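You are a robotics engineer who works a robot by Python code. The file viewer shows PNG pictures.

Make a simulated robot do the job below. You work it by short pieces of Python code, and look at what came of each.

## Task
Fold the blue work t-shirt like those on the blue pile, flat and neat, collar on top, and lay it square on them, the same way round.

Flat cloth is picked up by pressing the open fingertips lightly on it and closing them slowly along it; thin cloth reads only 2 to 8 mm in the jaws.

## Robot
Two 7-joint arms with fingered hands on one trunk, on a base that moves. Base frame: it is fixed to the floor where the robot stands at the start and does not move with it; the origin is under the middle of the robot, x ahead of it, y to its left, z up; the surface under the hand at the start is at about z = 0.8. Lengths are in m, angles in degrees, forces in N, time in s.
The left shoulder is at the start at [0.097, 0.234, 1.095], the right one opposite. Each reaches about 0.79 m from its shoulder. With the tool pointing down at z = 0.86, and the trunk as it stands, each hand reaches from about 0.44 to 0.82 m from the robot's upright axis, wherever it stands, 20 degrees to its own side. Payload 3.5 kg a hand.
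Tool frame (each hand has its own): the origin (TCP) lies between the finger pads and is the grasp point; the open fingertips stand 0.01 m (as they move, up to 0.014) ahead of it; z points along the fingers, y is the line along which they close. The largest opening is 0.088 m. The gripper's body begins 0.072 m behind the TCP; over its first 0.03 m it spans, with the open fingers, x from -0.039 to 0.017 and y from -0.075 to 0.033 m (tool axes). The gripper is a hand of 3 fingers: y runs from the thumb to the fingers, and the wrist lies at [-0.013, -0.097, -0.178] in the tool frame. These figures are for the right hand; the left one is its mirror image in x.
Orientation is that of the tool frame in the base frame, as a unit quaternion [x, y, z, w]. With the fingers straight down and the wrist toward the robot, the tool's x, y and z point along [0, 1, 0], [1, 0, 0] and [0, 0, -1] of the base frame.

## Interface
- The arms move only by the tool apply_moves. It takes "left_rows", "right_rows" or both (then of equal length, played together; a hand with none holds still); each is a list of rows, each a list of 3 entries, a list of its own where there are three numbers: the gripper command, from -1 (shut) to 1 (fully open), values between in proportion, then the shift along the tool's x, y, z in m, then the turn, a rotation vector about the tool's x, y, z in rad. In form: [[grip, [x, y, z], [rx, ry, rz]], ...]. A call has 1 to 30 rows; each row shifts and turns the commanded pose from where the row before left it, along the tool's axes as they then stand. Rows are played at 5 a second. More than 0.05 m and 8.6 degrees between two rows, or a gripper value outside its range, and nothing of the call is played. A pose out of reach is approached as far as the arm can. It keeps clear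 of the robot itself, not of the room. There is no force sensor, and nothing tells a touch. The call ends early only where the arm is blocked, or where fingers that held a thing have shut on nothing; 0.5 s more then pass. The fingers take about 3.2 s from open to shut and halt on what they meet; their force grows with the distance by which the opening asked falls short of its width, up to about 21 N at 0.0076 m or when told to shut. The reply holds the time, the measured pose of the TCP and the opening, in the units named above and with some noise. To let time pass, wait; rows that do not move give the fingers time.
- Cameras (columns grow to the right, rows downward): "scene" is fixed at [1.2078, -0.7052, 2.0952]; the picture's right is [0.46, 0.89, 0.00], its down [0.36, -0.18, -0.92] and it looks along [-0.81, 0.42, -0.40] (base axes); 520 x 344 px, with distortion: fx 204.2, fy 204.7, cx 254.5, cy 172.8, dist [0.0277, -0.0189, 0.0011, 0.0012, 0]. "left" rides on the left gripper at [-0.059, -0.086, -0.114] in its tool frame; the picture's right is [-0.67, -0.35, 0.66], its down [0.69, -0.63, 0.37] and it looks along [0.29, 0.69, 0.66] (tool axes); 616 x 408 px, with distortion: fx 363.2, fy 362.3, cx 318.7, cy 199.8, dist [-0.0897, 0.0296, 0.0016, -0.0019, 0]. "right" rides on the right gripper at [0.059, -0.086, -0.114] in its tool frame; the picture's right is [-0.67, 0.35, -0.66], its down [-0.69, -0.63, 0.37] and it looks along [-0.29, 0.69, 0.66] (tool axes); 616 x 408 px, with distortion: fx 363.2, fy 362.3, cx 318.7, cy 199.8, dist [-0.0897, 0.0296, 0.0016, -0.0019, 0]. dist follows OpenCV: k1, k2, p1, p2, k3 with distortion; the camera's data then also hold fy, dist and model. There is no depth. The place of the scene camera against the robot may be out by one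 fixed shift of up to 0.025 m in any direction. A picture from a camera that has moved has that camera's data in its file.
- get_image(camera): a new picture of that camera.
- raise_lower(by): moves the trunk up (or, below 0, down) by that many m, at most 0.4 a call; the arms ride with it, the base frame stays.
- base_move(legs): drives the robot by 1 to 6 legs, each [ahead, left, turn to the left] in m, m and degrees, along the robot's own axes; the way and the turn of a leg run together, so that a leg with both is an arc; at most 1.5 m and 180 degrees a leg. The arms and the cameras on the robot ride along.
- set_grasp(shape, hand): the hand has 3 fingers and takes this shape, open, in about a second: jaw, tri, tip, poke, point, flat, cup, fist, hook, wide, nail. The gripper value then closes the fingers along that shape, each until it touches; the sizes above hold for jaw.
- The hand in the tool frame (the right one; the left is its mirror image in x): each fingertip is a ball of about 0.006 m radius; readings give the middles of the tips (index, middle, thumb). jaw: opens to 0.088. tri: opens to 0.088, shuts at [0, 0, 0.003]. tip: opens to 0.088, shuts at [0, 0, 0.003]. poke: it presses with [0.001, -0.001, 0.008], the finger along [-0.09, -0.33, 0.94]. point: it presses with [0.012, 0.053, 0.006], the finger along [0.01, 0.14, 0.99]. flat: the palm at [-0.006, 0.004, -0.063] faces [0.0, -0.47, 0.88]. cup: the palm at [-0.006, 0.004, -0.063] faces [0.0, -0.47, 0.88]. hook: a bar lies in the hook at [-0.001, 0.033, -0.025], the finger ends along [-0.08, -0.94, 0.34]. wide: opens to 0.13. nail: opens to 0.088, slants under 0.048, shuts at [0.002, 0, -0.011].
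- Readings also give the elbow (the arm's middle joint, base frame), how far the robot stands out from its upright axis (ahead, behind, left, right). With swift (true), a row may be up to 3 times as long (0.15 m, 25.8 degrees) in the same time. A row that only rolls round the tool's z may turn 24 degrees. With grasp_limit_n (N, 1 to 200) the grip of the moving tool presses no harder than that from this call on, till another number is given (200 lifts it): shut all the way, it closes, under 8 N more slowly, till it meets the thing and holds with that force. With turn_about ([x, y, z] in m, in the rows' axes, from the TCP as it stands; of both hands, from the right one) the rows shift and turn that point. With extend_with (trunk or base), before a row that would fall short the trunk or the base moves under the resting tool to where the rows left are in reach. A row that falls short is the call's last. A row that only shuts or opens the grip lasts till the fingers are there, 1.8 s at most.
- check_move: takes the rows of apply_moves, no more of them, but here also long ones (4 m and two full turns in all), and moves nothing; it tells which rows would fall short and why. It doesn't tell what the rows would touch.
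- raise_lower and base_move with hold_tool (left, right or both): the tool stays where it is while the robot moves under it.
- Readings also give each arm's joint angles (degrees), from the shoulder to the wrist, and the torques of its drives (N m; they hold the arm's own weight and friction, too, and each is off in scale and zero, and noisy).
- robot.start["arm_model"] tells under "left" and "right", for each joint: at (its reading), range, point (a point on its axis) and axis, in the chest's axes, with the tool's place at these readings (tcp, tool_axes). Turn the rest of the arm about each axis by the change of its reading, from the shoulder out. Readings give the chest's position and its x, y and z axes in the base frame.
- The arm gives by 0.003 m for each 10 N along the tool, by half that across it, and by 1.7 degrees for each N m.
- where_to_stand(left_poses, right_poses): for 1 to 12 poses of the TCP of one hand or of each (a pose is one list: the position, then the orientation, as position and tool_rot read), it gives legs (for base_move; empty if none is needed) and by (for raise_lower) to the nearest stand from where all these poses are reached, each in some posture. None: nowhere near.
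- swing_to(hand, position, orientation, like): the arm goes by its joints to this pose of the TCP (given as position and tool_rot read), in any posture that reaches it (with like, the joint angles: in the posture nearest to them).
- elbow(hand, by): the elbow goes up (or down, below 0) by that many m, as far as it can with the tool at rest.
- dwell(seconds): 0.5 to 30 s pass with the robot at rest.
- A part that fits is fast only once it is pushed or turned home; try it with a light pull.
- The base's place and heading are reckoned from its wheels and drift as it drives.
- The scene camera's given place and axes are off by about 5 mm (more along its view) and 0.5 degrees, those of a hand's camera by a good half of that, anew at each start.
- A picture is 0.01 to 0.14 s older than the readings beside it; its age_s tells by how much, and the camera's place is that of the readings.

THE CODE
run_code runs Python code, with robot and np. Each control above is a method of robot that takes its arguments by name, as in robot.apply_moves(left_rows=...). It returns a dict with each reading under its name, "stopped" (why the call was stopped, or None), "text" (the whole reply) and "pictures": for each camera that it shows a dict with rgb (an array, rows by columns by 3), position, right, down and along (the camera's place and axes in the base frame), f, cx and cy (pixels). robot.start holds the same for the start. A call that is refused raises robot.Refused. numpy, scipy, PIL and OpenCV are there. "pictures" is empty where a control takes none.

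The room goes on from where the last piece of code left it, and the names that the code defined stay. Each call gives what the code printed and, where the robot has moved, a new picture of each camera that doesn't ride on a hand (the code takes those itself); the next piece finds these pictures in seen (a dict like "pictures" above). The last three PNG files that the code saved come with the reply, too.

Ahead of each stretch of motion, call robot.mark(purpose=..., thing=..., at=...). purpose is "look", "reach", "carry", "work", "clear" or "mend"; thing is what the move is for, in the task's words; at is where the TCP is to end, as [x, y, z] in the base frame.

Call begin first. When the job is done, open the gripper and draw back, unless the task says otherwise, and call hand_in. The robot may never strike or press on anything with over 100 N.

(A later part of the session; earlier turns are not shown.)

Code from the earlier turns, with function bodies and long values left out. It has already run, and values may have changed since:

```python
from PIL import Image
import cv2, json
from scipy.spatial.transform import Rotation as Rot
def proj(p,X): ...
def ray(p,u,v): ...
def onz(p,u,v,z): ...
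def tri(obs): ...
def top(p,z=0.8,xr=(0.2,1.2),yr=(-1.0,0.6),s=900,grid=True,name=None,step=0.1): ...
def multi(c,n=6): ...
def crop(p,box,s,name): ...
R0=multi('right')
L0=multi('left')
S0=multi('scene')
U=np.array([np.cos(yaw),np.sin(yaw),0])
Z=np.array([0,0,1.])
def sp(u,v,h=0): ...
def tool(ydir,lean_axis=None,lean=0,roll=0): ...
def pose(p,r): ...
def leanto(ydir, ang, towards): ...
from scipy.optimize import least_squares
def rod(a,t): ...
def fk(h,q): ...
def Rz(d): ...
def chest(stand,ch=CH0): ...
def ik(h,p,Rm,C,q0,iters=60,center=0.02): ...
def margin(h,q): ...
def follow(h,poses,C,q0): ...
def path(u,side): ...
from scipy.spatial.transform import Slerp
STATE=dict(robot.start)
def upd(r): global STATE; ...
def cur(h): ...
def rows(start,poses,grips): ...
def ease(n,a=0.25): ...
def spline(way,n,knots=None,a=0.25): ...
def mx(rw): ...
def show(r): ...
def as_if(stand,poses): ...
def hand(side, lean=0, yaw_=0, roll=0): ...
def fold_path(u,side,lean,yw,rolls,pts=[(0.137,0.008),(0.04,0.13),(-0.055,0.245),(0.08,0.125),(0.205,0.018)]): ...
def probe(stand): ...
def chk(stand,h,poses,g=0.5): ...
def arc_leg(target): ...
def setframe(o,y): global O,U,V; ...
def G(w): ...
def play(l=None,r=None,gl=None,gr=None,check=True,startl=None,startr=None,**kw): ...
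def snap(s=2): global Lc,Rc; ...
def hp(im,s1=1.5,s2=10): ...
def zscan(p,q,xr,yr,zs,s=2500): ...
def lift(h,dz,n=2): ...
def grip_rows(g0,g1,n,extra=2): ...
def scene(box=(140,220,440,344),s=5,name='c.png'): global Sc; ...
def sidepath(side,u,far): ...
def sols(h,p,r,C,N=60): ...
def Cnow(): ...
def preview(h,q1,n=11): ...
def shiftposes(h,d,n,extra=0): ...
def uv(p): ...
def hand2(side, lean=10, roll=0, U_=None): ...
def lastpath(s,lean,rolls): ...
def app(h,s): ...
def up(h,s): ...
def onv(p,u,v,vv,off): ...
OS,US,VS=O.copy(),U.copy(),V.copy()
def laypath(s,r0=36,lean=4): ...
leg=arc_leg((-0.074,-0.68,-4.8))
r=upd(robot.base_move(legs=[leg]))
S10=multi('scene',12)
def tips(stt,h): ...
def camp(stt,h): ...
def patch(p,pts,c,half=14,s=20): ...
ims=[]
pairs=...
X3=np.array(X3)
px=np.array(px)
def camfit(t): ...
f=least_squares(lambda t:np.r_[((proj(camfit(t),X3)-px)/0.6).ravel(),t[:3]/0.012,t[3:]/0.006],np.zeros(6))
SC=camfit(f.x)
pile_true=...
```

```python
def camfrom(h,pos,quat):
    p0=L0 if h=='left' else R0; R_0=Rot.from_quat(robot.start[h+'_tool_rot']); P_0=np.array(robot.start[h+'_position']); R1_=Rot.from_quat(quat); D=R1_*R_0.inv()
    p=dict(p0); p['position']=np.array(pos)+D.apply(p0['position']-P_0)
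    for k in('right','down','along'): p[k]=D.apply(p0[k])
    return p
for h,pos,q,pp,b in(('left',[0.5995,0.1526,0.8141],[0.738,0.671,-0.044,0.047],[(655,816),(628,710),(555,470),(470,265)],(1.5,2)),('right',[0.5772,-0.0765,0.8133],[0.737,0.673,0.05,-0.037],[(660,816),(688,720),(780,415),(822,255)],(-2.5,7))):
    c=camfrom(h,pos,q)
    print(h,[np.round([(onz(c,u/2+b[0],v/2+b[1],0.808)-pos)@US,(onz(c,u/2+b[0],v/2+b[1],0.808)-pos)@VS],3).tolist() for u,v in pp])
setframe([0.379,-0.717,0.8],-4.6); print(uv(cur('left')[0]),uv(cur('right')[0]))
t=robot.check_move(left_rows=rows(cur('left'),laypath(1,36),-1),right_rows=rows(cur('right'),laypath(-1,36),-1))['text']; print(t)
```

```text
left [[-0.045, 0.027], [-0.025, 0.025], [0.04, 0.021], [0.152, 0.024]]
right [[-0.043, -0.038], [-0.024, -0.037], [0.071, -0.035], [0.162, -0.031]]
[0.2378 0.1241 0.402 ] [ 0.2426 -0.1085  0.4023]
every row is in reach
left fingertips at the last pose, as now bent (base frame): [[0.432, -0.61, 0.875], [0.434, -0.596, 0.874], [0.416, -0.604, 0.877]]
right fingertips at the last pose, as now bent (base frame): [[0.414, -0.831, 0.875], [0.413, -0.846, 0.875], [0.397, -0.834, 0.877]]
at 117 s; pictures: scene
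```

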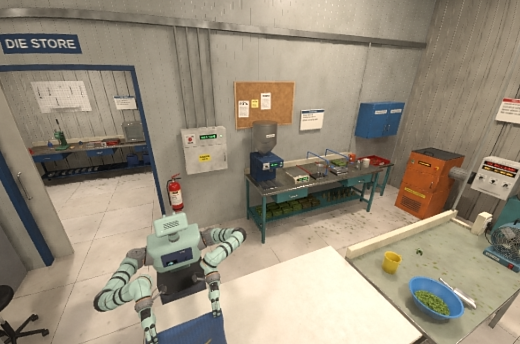

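```python
DV=0.006
def lp(s,pts): return [(sp(u,s*0.1165+DV,h),hand2(s,4,ro)) for u,h,ro in pts]
robot.mark(purpose='carry',thing='blue work t-shirt, folded in half, onto the blue pile',at=[float(a) for a in sp(0.033,0.1165+DV,0.075)])
A=[(0.325,0.398,33),(0.354,0.362,36)]
l=spline([cur('left')]+lp(1,A),11,a=0.5); r=spline([cur('right')]+lp(-1,A),11,a=0.5)
B=[(0.265,0.279,29),(0.18,0.201,20),(0.085,0.118,10)]
l+=spline([l[-1]]+lp(1,B),19,a=0.25); r+=spline([r[-1]]+lp(-1,B),19,a=0.25)
play(l,r,-1,-1); snap(); scene(box=(110,230,280,344),s=7)
```

```text
{'left_rows': (np.float64(0.0233), np.float64(1.8)), 'right_rows': (np.float64(0.0233), np.float64(1.8))}
stopped None t 123.8 base [-0.0675, -0.6863, -4.9] chest [-0.0296, -0.6873, 1.0902]
left [0.4738, -0.6026, 0.918] [0.733, 0.674, 0.036, 0.088] w 0.0078 q [104.8, 65.8, -93.6, 126.4, -160.2, 80.5, -101.9] tq [11.07, 2.02, 5.91, -1.13, -0.16, -0.01, -0.09] elb [0.296, -0.3, 1.168]
right [0.4544, -0.8345, 0.9174] [0.73, 0.676, 0.087, 0.041] w 0.0101 q [69.1, 51.1, -49.4, 124.1, 69.6, -110.1, 111.8] tq [12.4, 2.59, 5.12, 1.29, -0.15, -0.1, 0.03] elb [0.23, -1.113, 1.01]
["left joints allow a turn about the tool's z of: [50.0, -320.0]", "right joints allow a turn about the tool's z of: [30.0, -180.0]"]
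at 124 s; pictures: scene, a.png, b.png, c.png
```

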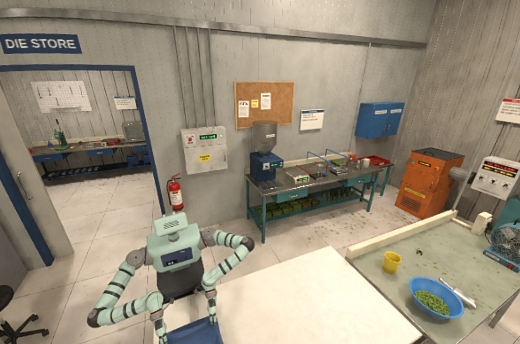

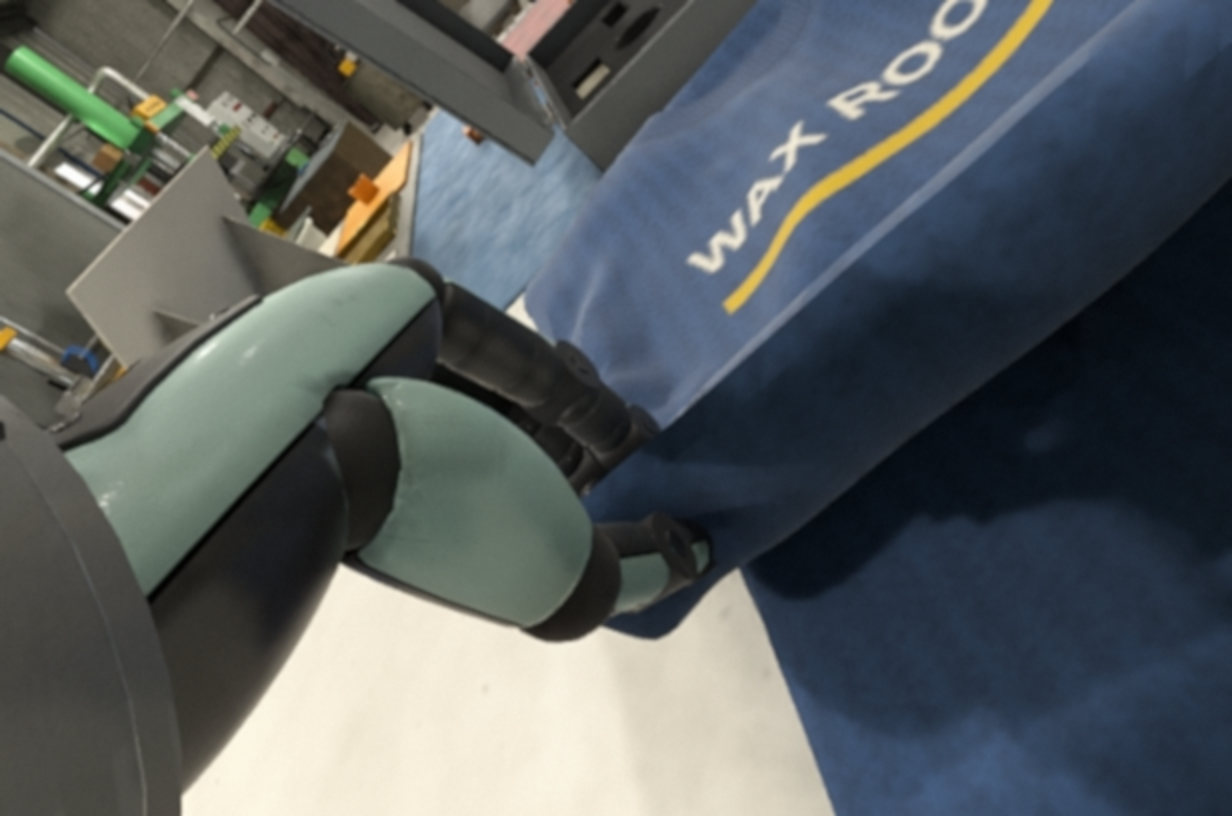

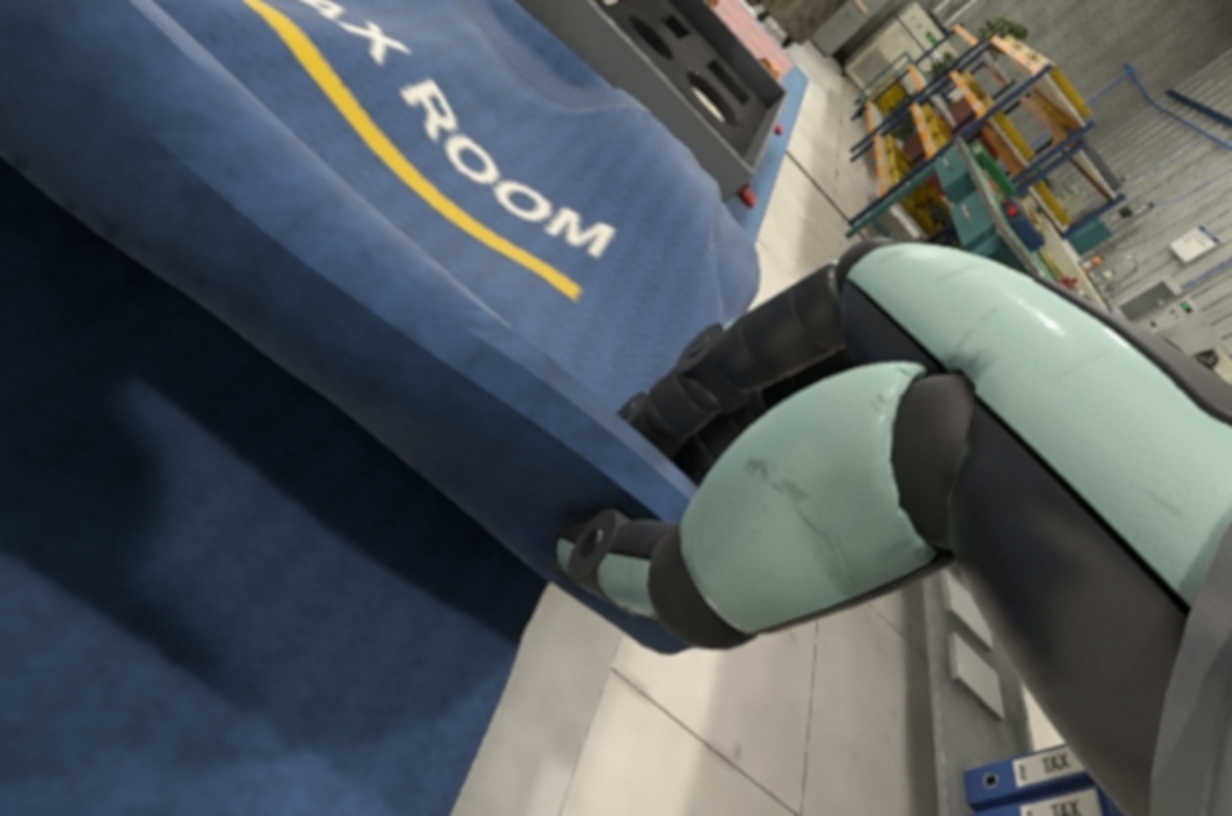

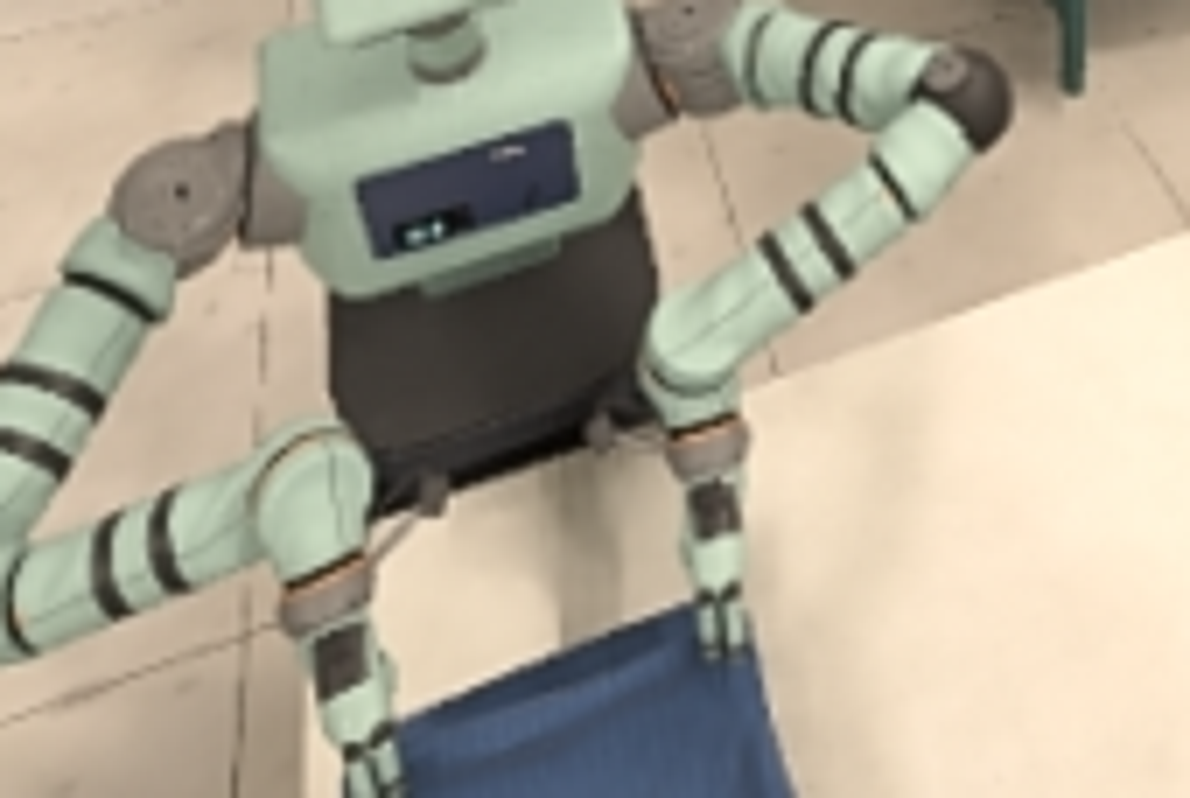

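```python
L11,R11=Lc,Rc
for h,c,pp,b in(('left',L11,[(835,816),(790,690),(742,572)],(1.5,2)),('right',R11,[(450,816),(500,700),(548,585)],(-2.5,7))):
    for z in(0.835,0.845): print(h,z,[uv(onz(c,u/2+b[0],v/2+b[1],z))[:2].round(3).tolist() for u,v in pp])
for nm,a,b in(('X centre',(796,150),(375,42)),('R foot left',(858,116),(428,138))):
    X,e=tri([(L11,a[0]/2+1.5,a[1]/2+2),(R11,b[0]/2-2.5,b[1]/2+7)]); print(nm,uv(X),e)
for z in(0.865,0.875,0.885): print(z,uv(onz(L11,728/2+1.5,310/2+2,z)),uv(onz(R11,578/2-2.5,295/2+7,z)))
```

```text
left 0.835 [[0.053, 0.146], [0.088, 0.143], [0.132, 0.141]]
left 0.845 [[0.049, 0.142], [0.082, 0.139], [0.124, 0.137]]
right 0.835 [[0.051, -0.14], [0.084, -0.14], [0.127, -0.139]]
right 0.845 [[0.047, -0.136], [0.078, -0.136], [0.119, -0.135]]
X centre [0.2347 0.0306 0.079 ] [array([-0.3, -0.3]), array([-0.3,  0.4])]
R foot left [ 0.2542 -0.0007  0.056 ] [array([2.6, 2.6]), array([ 2.3, -2.8])]
0.865 [0.2066 0.0895 0.065 ] [ 0.2235 -0.088   0.065 ]
0.875 [0.1918 0.0882 0.075 ] [ 0.2077 -0.0863  0.075 ]
0.885 [0.1771 0.087  0.085 ] [ 0.1919 -0.0846  0.085 ]
at 124 s; pictures: none, as the robot has not moved
```

```python
DV=0.007
B=[(0.052,0.097,5),(0.035,0.079,3)]
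l=spline([cur('left')]+lp(1,B),9,a=0.4); r=spline([cur('right')]+lp(-1,B),9,a=0.4)
play(l,r,-1,-1); snap(); scene(box=(130,270,250,344),s=10)
L12,R12=Lc,Rc
```

```text
{'left_rows': (np.float64(0.01), np.float64(1.3)), 'right_rows': (np.float64(0.0099), np.float64(1.3))}
stopped None t 126.2 base [-0.0675, -0.6863, -4.9] chest [-0.03, -0.6872, 1.0903]
left [0.4237, -0.5966, 0.8794] [0.735, 0.676, -0.009, 0.043] w 0.0078 q [101.6, 66.0, -95.1, 132.3, -159.6, 82.4, -99.3] tq [8.9, 1.66, 4.11, 0.75, 0.34, 0.13, -0.14] elb [0.296, -0.294, 1.155]
right [0.4049, -0.8289, 0.8801] [0.734, 0.678, 0.044, -0.004] w 0.0101 q [66.3, 51.5, -52.5, 129.6, 74.9, -114.6, 119.1] tq [10.5, 3.26, 3.73, 1.65, 0.25, -0.06, 0.08] elb [0.222, -1.118, 0.999]
["left joints allow a turn about the tool's z of: [50.0, -320.0]", "right joints allow a turn about the tool's z of: [30.0, -170.0]"]
at 126 s; pictures: scene, a.png, b.png, c.png
```

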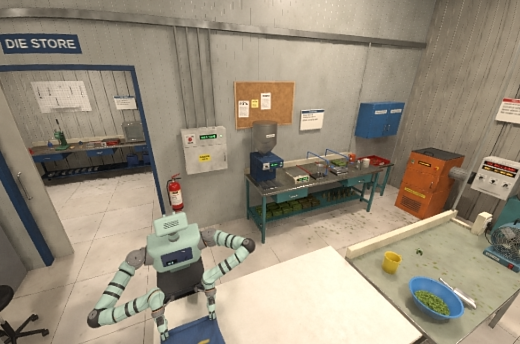

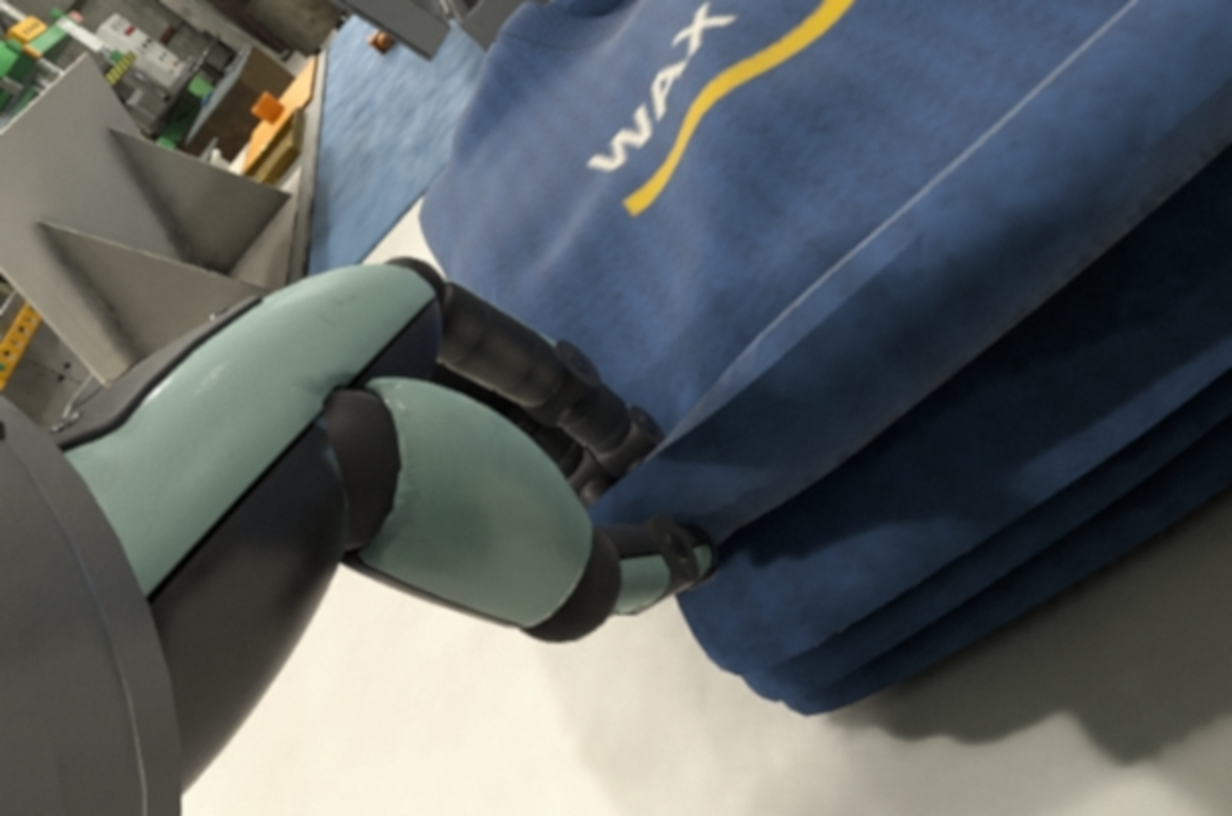

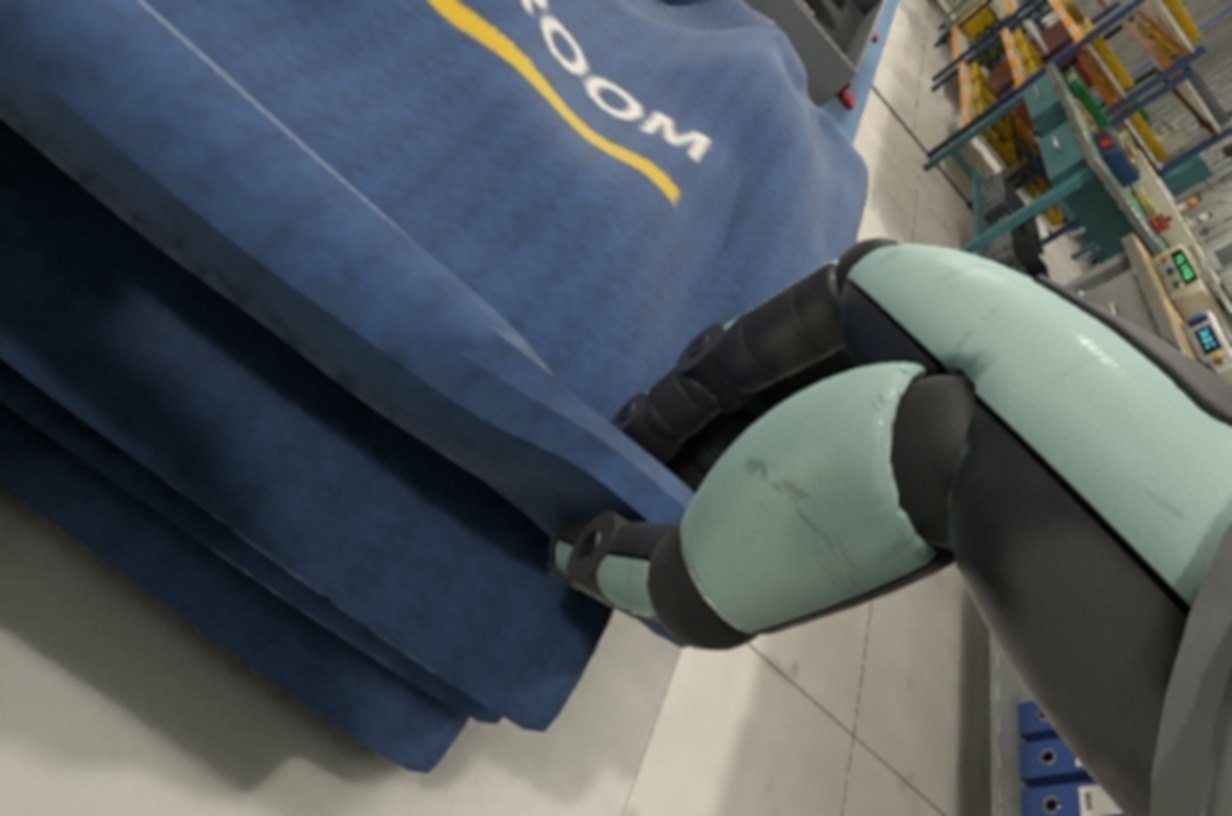

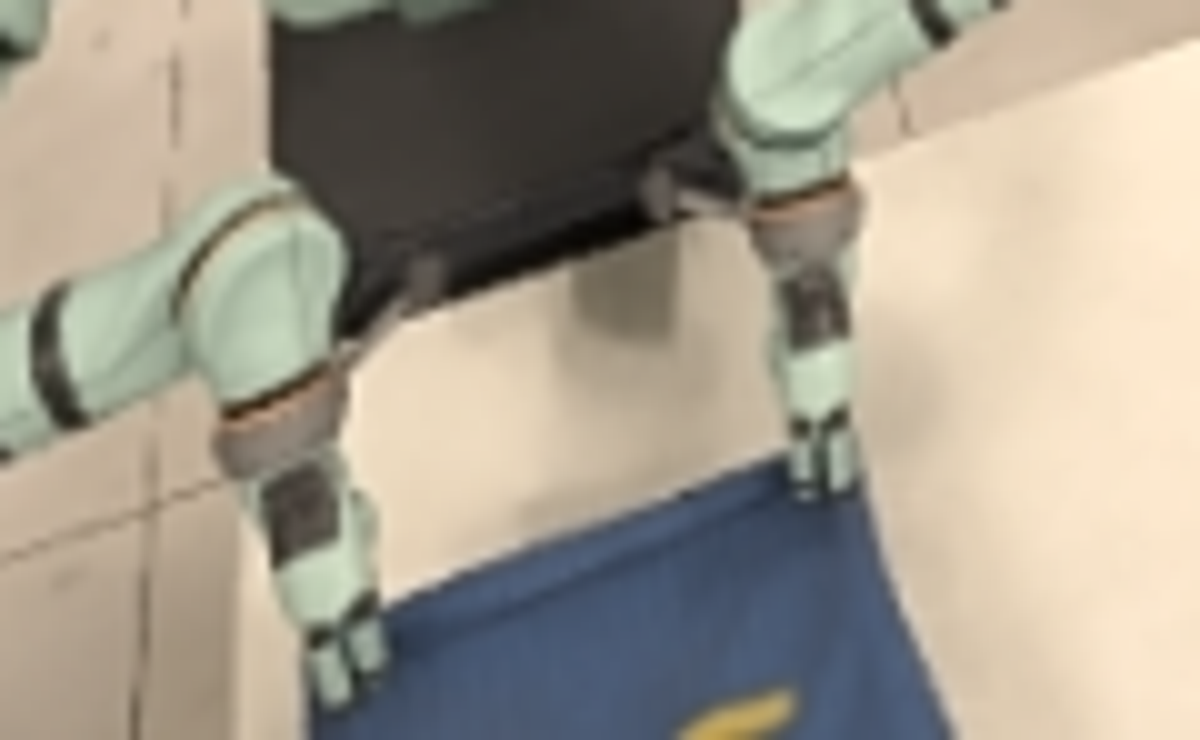

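```python
for h,c,edges,b in(('left',L12,[(0.84,[(770,672),(1000,520),(1230,370)]),(0.825,[(830,668),(1020,530),(1230,400)]),(0.808,[(830,710),(1030,607),(1230,497)])],(1.5,2)),('right',R12,[(0.84,[(500,718),(240,535),(0,360)]),(0.825,[(465,718),(230,565),(0,405)]),(0.808,[(420,770),(210,630),(0,490)])],(-2.5,7))):
    for z,pp in edges: print(h,z,[uv(onz(c,u/2+b[0],v/2+b[1],z))[:2].round(3).tolist() for u,v in pp])
for z in(0.865,0.875,0.885): print(z,uv(onz(L12,630/2+1.5,208/2+2,z)),uv(onz(R12,678/2-2.5,198/2+7,z)))
S12=multi('scene',8)
X,e=tri([(L12,630/2+1.5,208/2+2),(dict(SC,position=SC['position']-[0.0125,0.0137,0]),130+793/10-.5,270+700/10-.5)]); print(uv(X),e)
print(uv(cur('left')[0]),uv(cur('right')[0]))
```

```text
left 0.84 [[0.015, 0.131], [0.011, 0.07], [0.006, 0.02]]
left 0.825 [[0.014, 0.123], [0.013, 0.068], [0.007, 0.019]]
left 0.808 [[0.012, 0.133], [0.004, 0.078], [-0.002, 0.031]]
right 0.84 [[0.004, -0.124], [0.003, -0.056], [0.002, -0.002]]
right 0.825 [[0.005, -0.122], [0.002, -0.058], [0.001, -0.004]]
right 0.808 [[-0.005, -0.124], [-0.006, -0.064], [-0.007, -0.012]]
0.865 [0.1608 0.0899 0.065 ] [ 0.1803 -0.0869  0.065 ]
0.875 [0.1437 0.0885 0.075 ] [ 0.1619 -0.0848  0.075 ]
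0.885 [0.1266 0.0872 0.085 ] [ 0.1435 -0.0827  0.085 ]
[0.1415 0.0886 0.0763] [array([-0.3,  0.3]), array([-0.1,  0. ])]
[0.0349 0.1236 0.0794] [ 0.0348 -0.1095  0.0801]
at 126 s; pictures: none, as the robot has not moved
```

```python
robot.mark(purpose='clear',thing='blue work t-shirt',at=[float(a) for a in sp(-0.02,0.19,0.27)])
out={}
for h,s in(('left',1),('right',-1)):
    p0,r0=cur(h); r1=hand2(s,4,0); sl=Slerp([0,1],Rot.concatenate([r0,r1]))
    a=[(p0-U*0.0026*i+Z*0.0008*i,sl(i/7)) for i in range(1,8)]
    a+=spline([a[-1],(sp(0.008,s*0.125+DV,0.14),hand2(s,3,0)),(sp(-0.0,s*0.2,0.28),hand2(s,0,0))],12)
    out[h]=a
g=list(np.linspace(-0.7,G(0.05),7))+[G(0.05)]*3+list(np.linspace(G(0.05),1,9))
play(out['left'],out['right'],g,g); snap(); scene(box=(130,270,250,344),s=10)
L13,R13=Lc,Rc
```

```text
{'left_rows': (np.float64(0.0219), np.float64(0.4)), 'right_rows': (np.float64(0.0229), np.float64(0.4))}
stopped None t 131.3 base [-0.0675, -0.6863, -4.9] chest [-0.0302, -0.6873, 1.0894]
left [0.3948, -0.5176, 1.0791] [0.736, 0.677, -0.001, 0.002] w 0.0864 q [125.4, 89.6, -82.1, 131.9, -120.3, 93.8, -136.0] tq [7.94, -0.16, 5.1, -4.22, -0.14, -0.06, -0.1] elb [0.192, -0.229, 1.236]
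right [0.3652, -0.9156, 1.0793] [0.734, 0.679, -0.002, 0.0] w 0.0859 q [91.0, 76.6, -39.0, 129.4, 123.9, -122.7, 113.5] tq [9.54, 2.2, 4.22, -1.81, -0.18, -0.15, 0.04] elb [0.173, -1.172, 1.157]
["left joints allow a turn about the tool's z of: [30.0, -340.0]", "right joints allow a turn about the tool's z of: [90.0, -100.0]"]
at 131 s; pictures: scene, a.png, b.png, c.png
```

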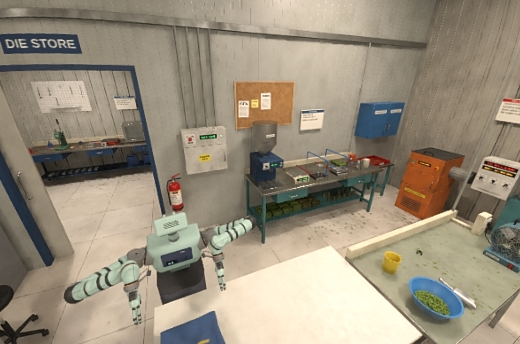

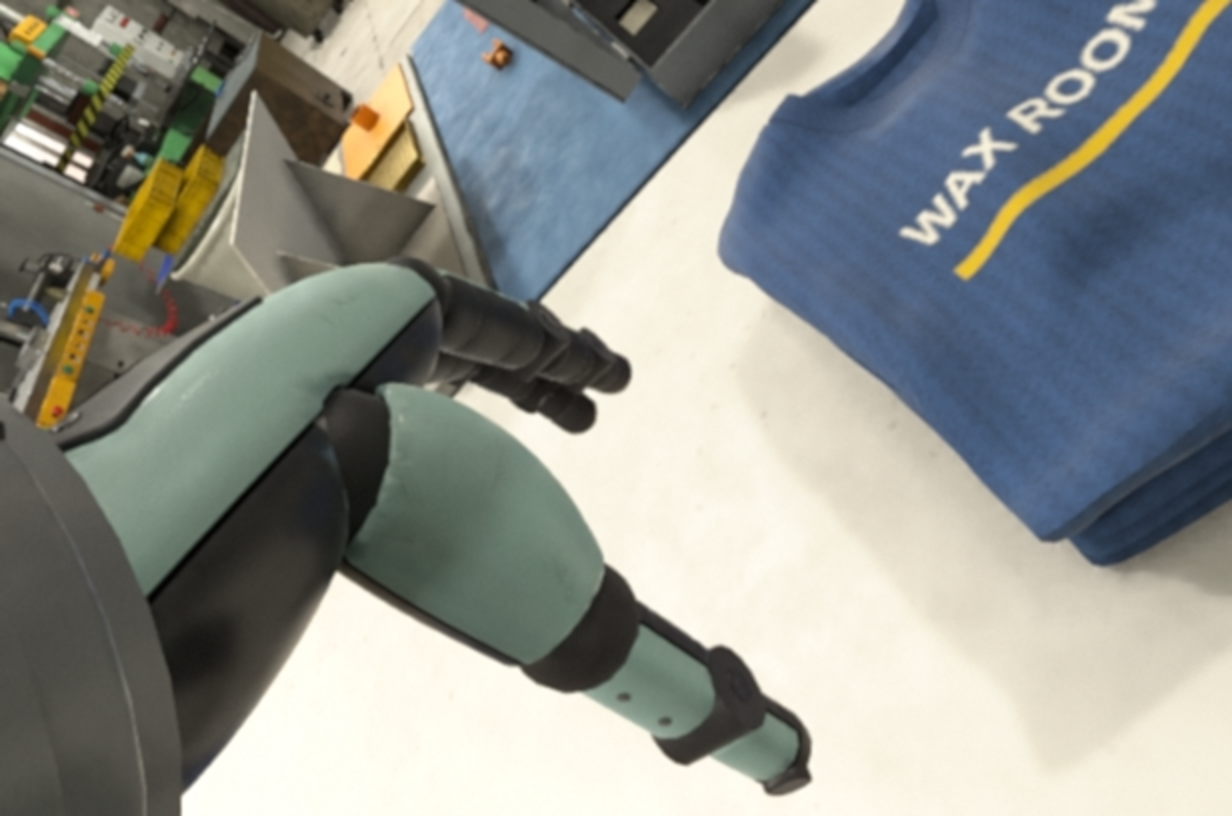

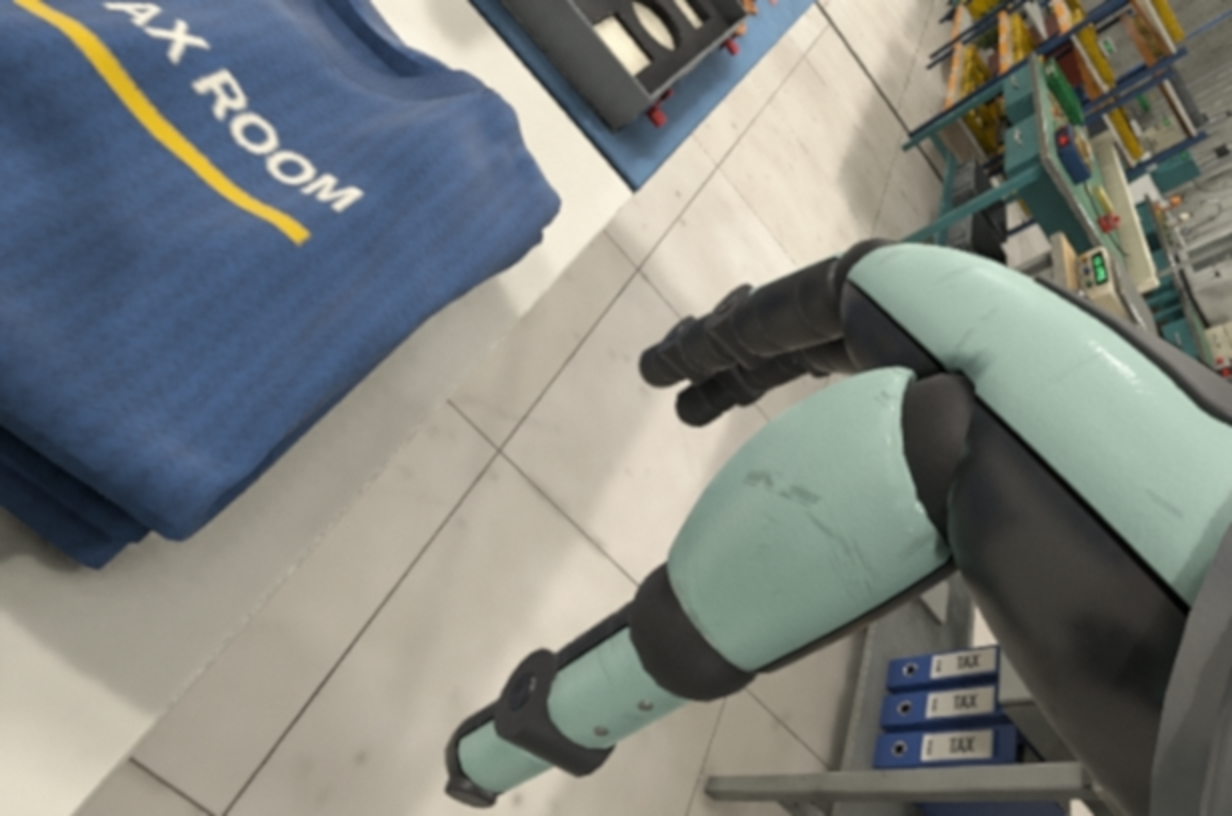

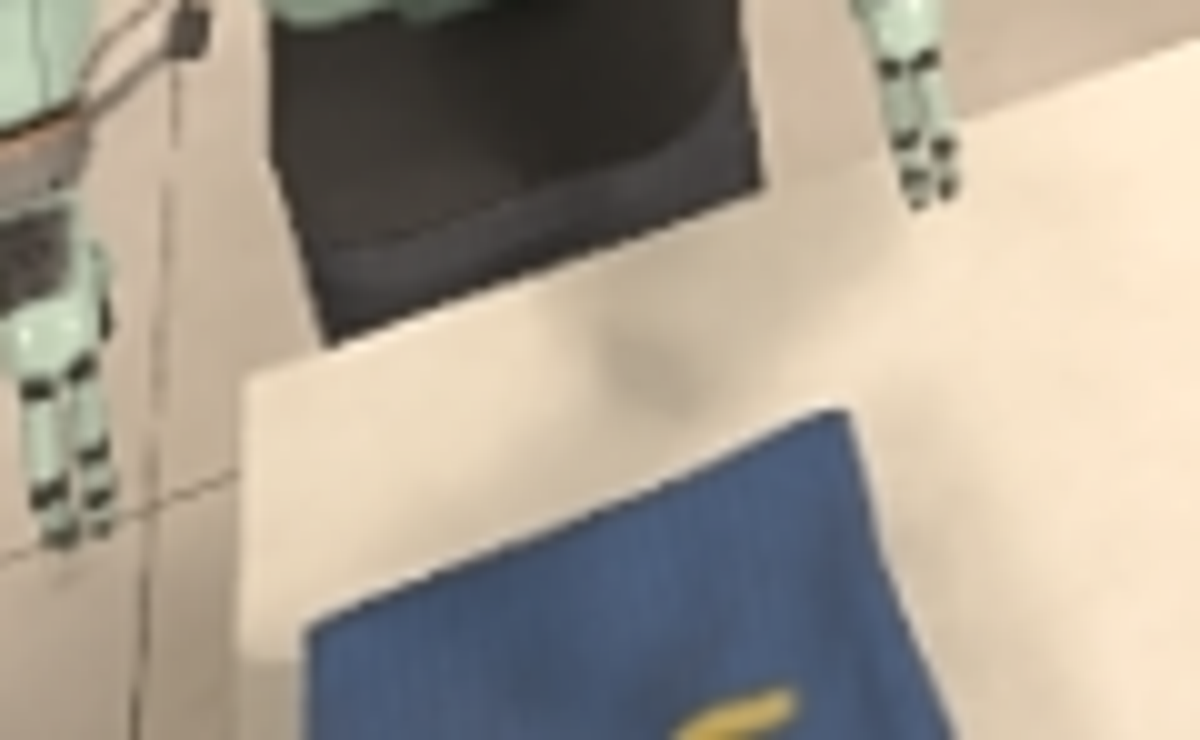

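```python
L13=multi('left',8); R13=multi('right',8)
def fix(p,b): q=dict(p); q['cx']=p['cx']-b[0]; q['cy']=p['cy']-b[1]; return q
def outline(im,xr,yr,s):
    pts=[sp(u,v) for u,v in((0.004,0.141),(0.345,0.141),(0.345,-0.139),(0.004,-0.139))]
    cv2.polylines(im,[np.array([[(yr[1]-p[1])*s,(xr[1]-p[0])*s] for p in pts]).astype(np.int32)],True,(0,255,0),1); return im
xr,yr,s=(0.33,0.8),(-0.93,-0.52),1700
Image.fromarray(np.hstack([outline(top(p,0.875,xr,yr,s,step=0.05),xr,yr,s) for p in(L13,R13)])).save('a.png')
crop(L13,(350,0,530,150),6,'b.png'); crop(R13,(130,0,310,150),6,'c.png')
for nm,a,b in(('X',(986,153),(178,40)),('R',(1040,113),(222,95)),('O1',(1075,78),(255,138)),('O2',(1103,44),(290,167)),('collar R',(915,2),(468,72))):
    X,e=tri([(L13,a[0]/2,a[1]/2),(R13,b[0]/2,b[1]/2)]); print(nm,uv(X),e)
```

```text
X [0.1842 0.0351 0.0842] [array([-0.9, -0.9]), array([-1. ,  0.8])]
R [0.181  0.0034 0.0811] [array([-1.1, -1.1]), array([-1.2,  1. ])]
O1 [ 0.1816 -0.0209  0.0776] [array([0.4, 0.3]), array([ 0.3, -0.4])]
O2 [ 0.1845 -0.042   0.0774] [array([0.5, 0.4]), array([ 0.5, -0.5])]
collar R [ 0.364  -0.0433  0.058 ] [array([-5.1, -6.2]), array([-5.9,  5. ])]
at 131 s; pictures: a.png, b.png, c.png
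```

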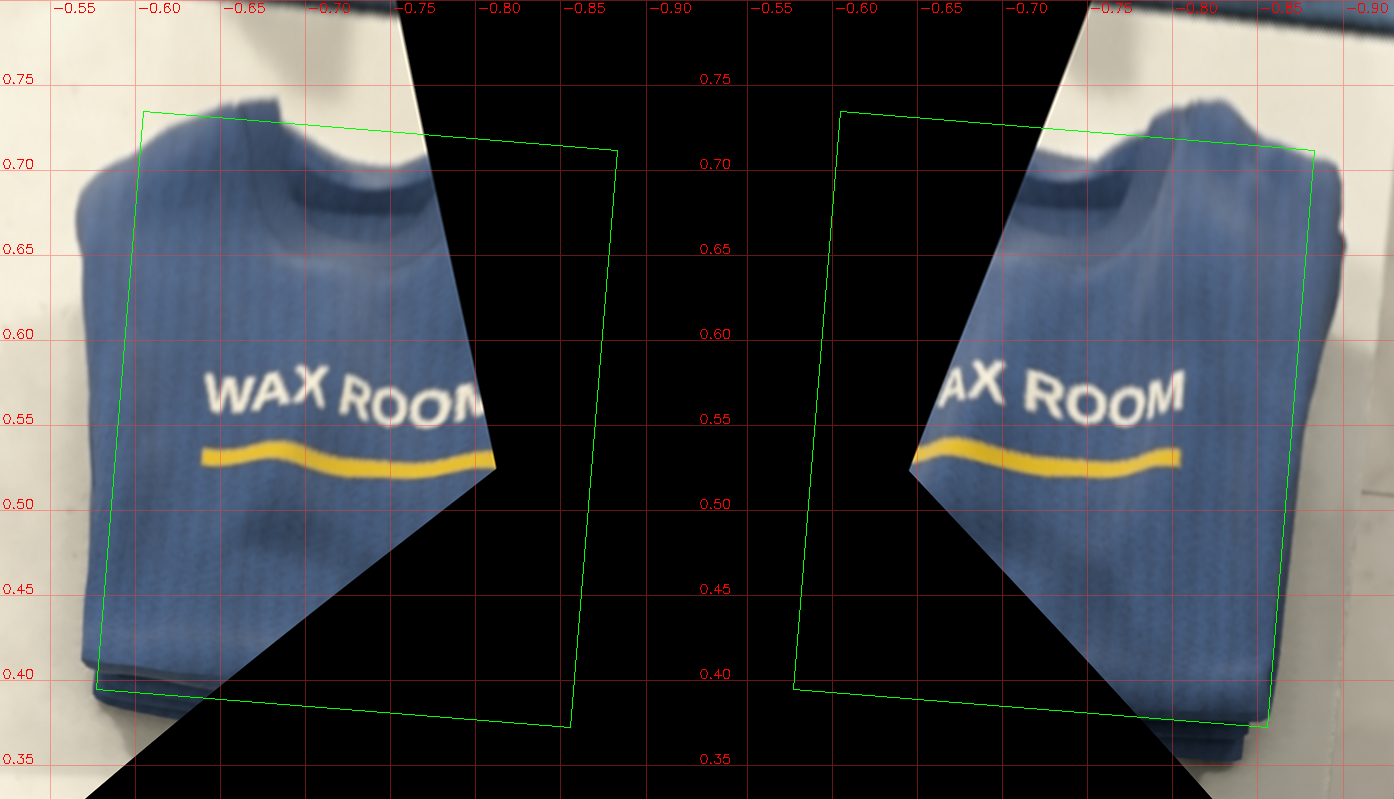

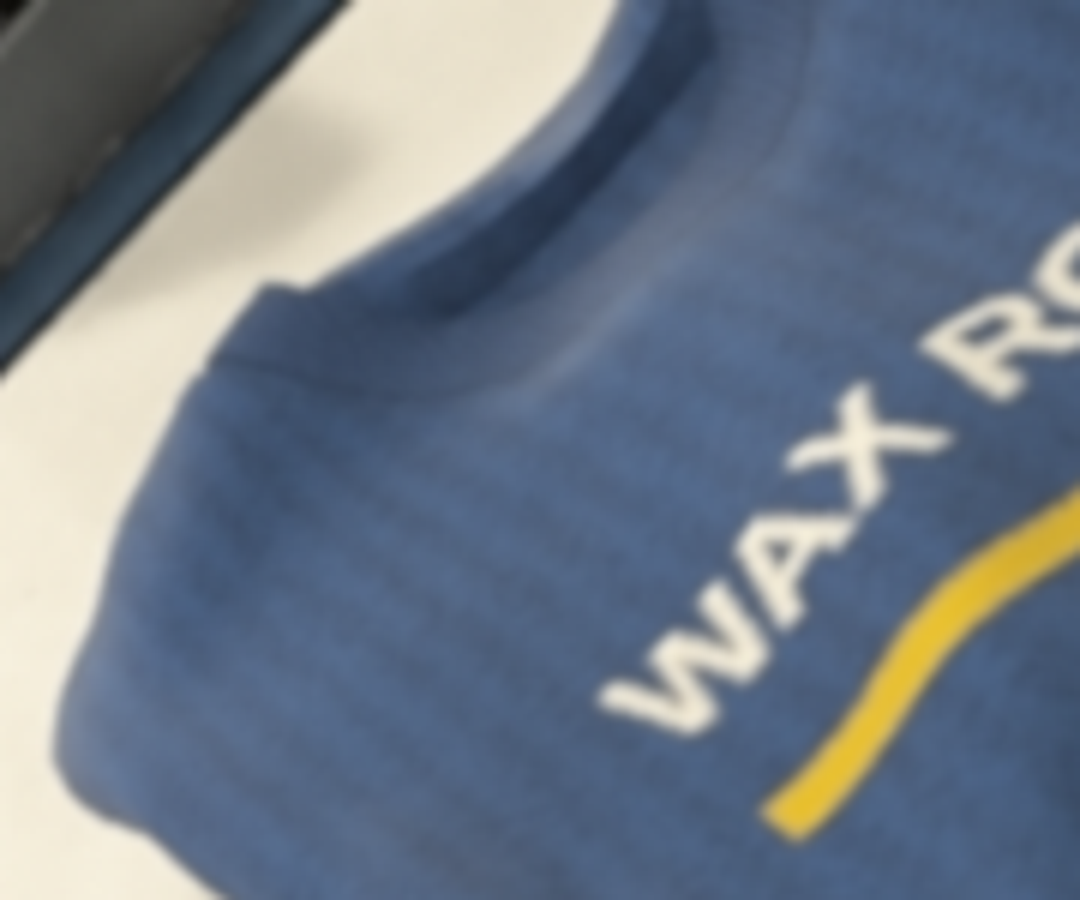

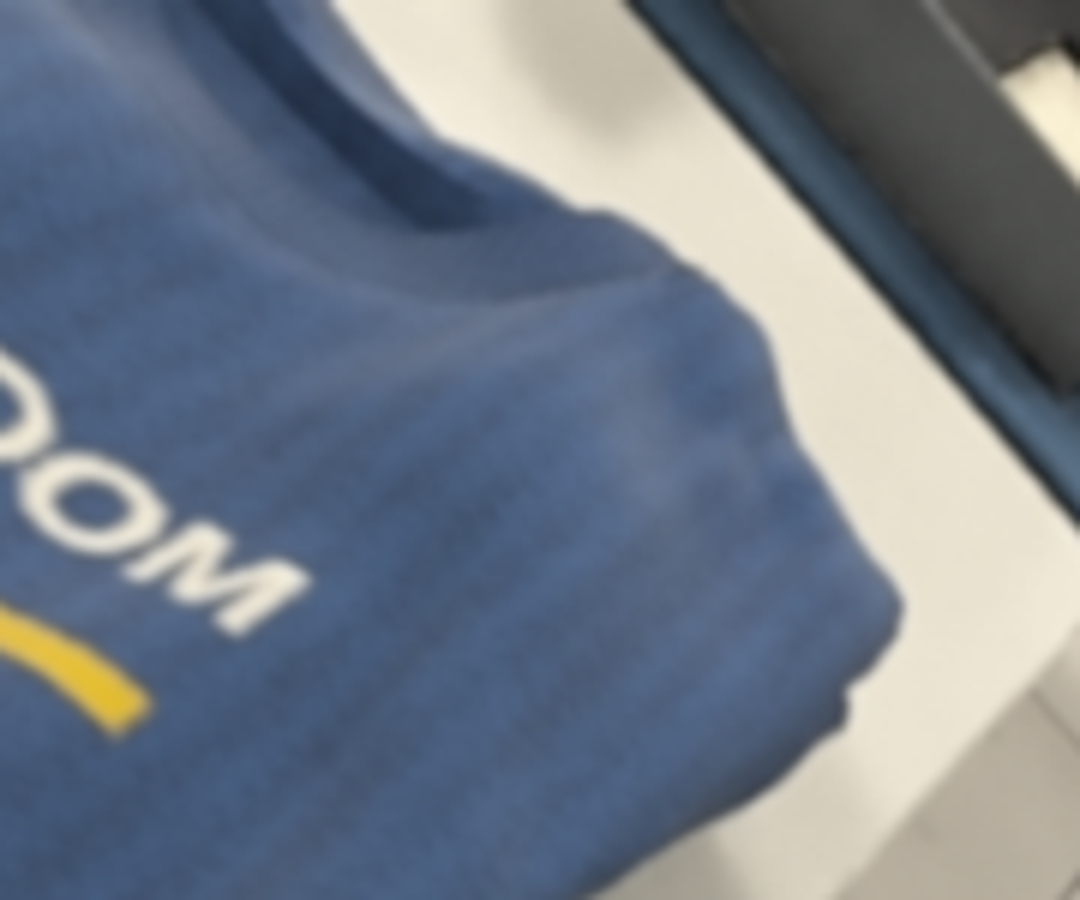

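```python
for nm,a,b in(('left collar seam end',(385,59.7),(497/2,33/2)),('left far corner',(720/2,252/2),(420/2,208/2)),('W',(905/2,235/2),(590/2,163/2)),('bar L',(962/2,272/2),(630/2,208/2))):
    X,e=tri([(L13,*a),(L12,*b)]); print(nm,uv(X),e)
for nm,a,b in(('right far corner',(130+903/6,605/6),(868/2,172/2)),('right shoulder hump',(130+765/6,330/6),(803/2,65/2)),('M',(362/2,193/2),(712/2,143/2)),('bar R',(305/2,240/2),(678/2,198/2))):
    X,e=tri([(R13,*a),(R12,*b)]); print(nm,uv(X),e)
crop(L12,(190,0,350,140),7,'a.png'); crop(R12,(300,0,460,140),7,'b.png')
```

```text
left collar seam end [0.3292 0.0863 0.0925] [array([ 0.3, -0.7]), array([-0.3,  1. ])]
left far corner [0.2938 0.1715 0.0743] [array([ 0.1, -0.4]), array([-0.1,  0.6])]
W [0.1899 0.0905 0.0747] [array([ 0.2, -0.4]), array([-0.2,  0.6])]
bar L [0.1445 0.0883 0.0763] [array([ 0., -0.]), array([0., 0.])]
right far corner [ 0.3194 -0.1542  0.0871] [array([0.2, 0.9]), array([-0.2, -1.2])]
right shoulder hump [ 0.3419 -0.0917  0.093 ] [array([0.7, 2.4]), array([-0.8, -3.2])]
M [ 0.1945 -0.078   0.0891] [array([0.6, 1.9]), array([-0.8, -2.8])]
bar R [ 0.1471 -0.0798  0.0885] [array([0.4, 1.4]), array([-0.6, -2.2])]
at 131 s; pictures: a.png, b.png
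```

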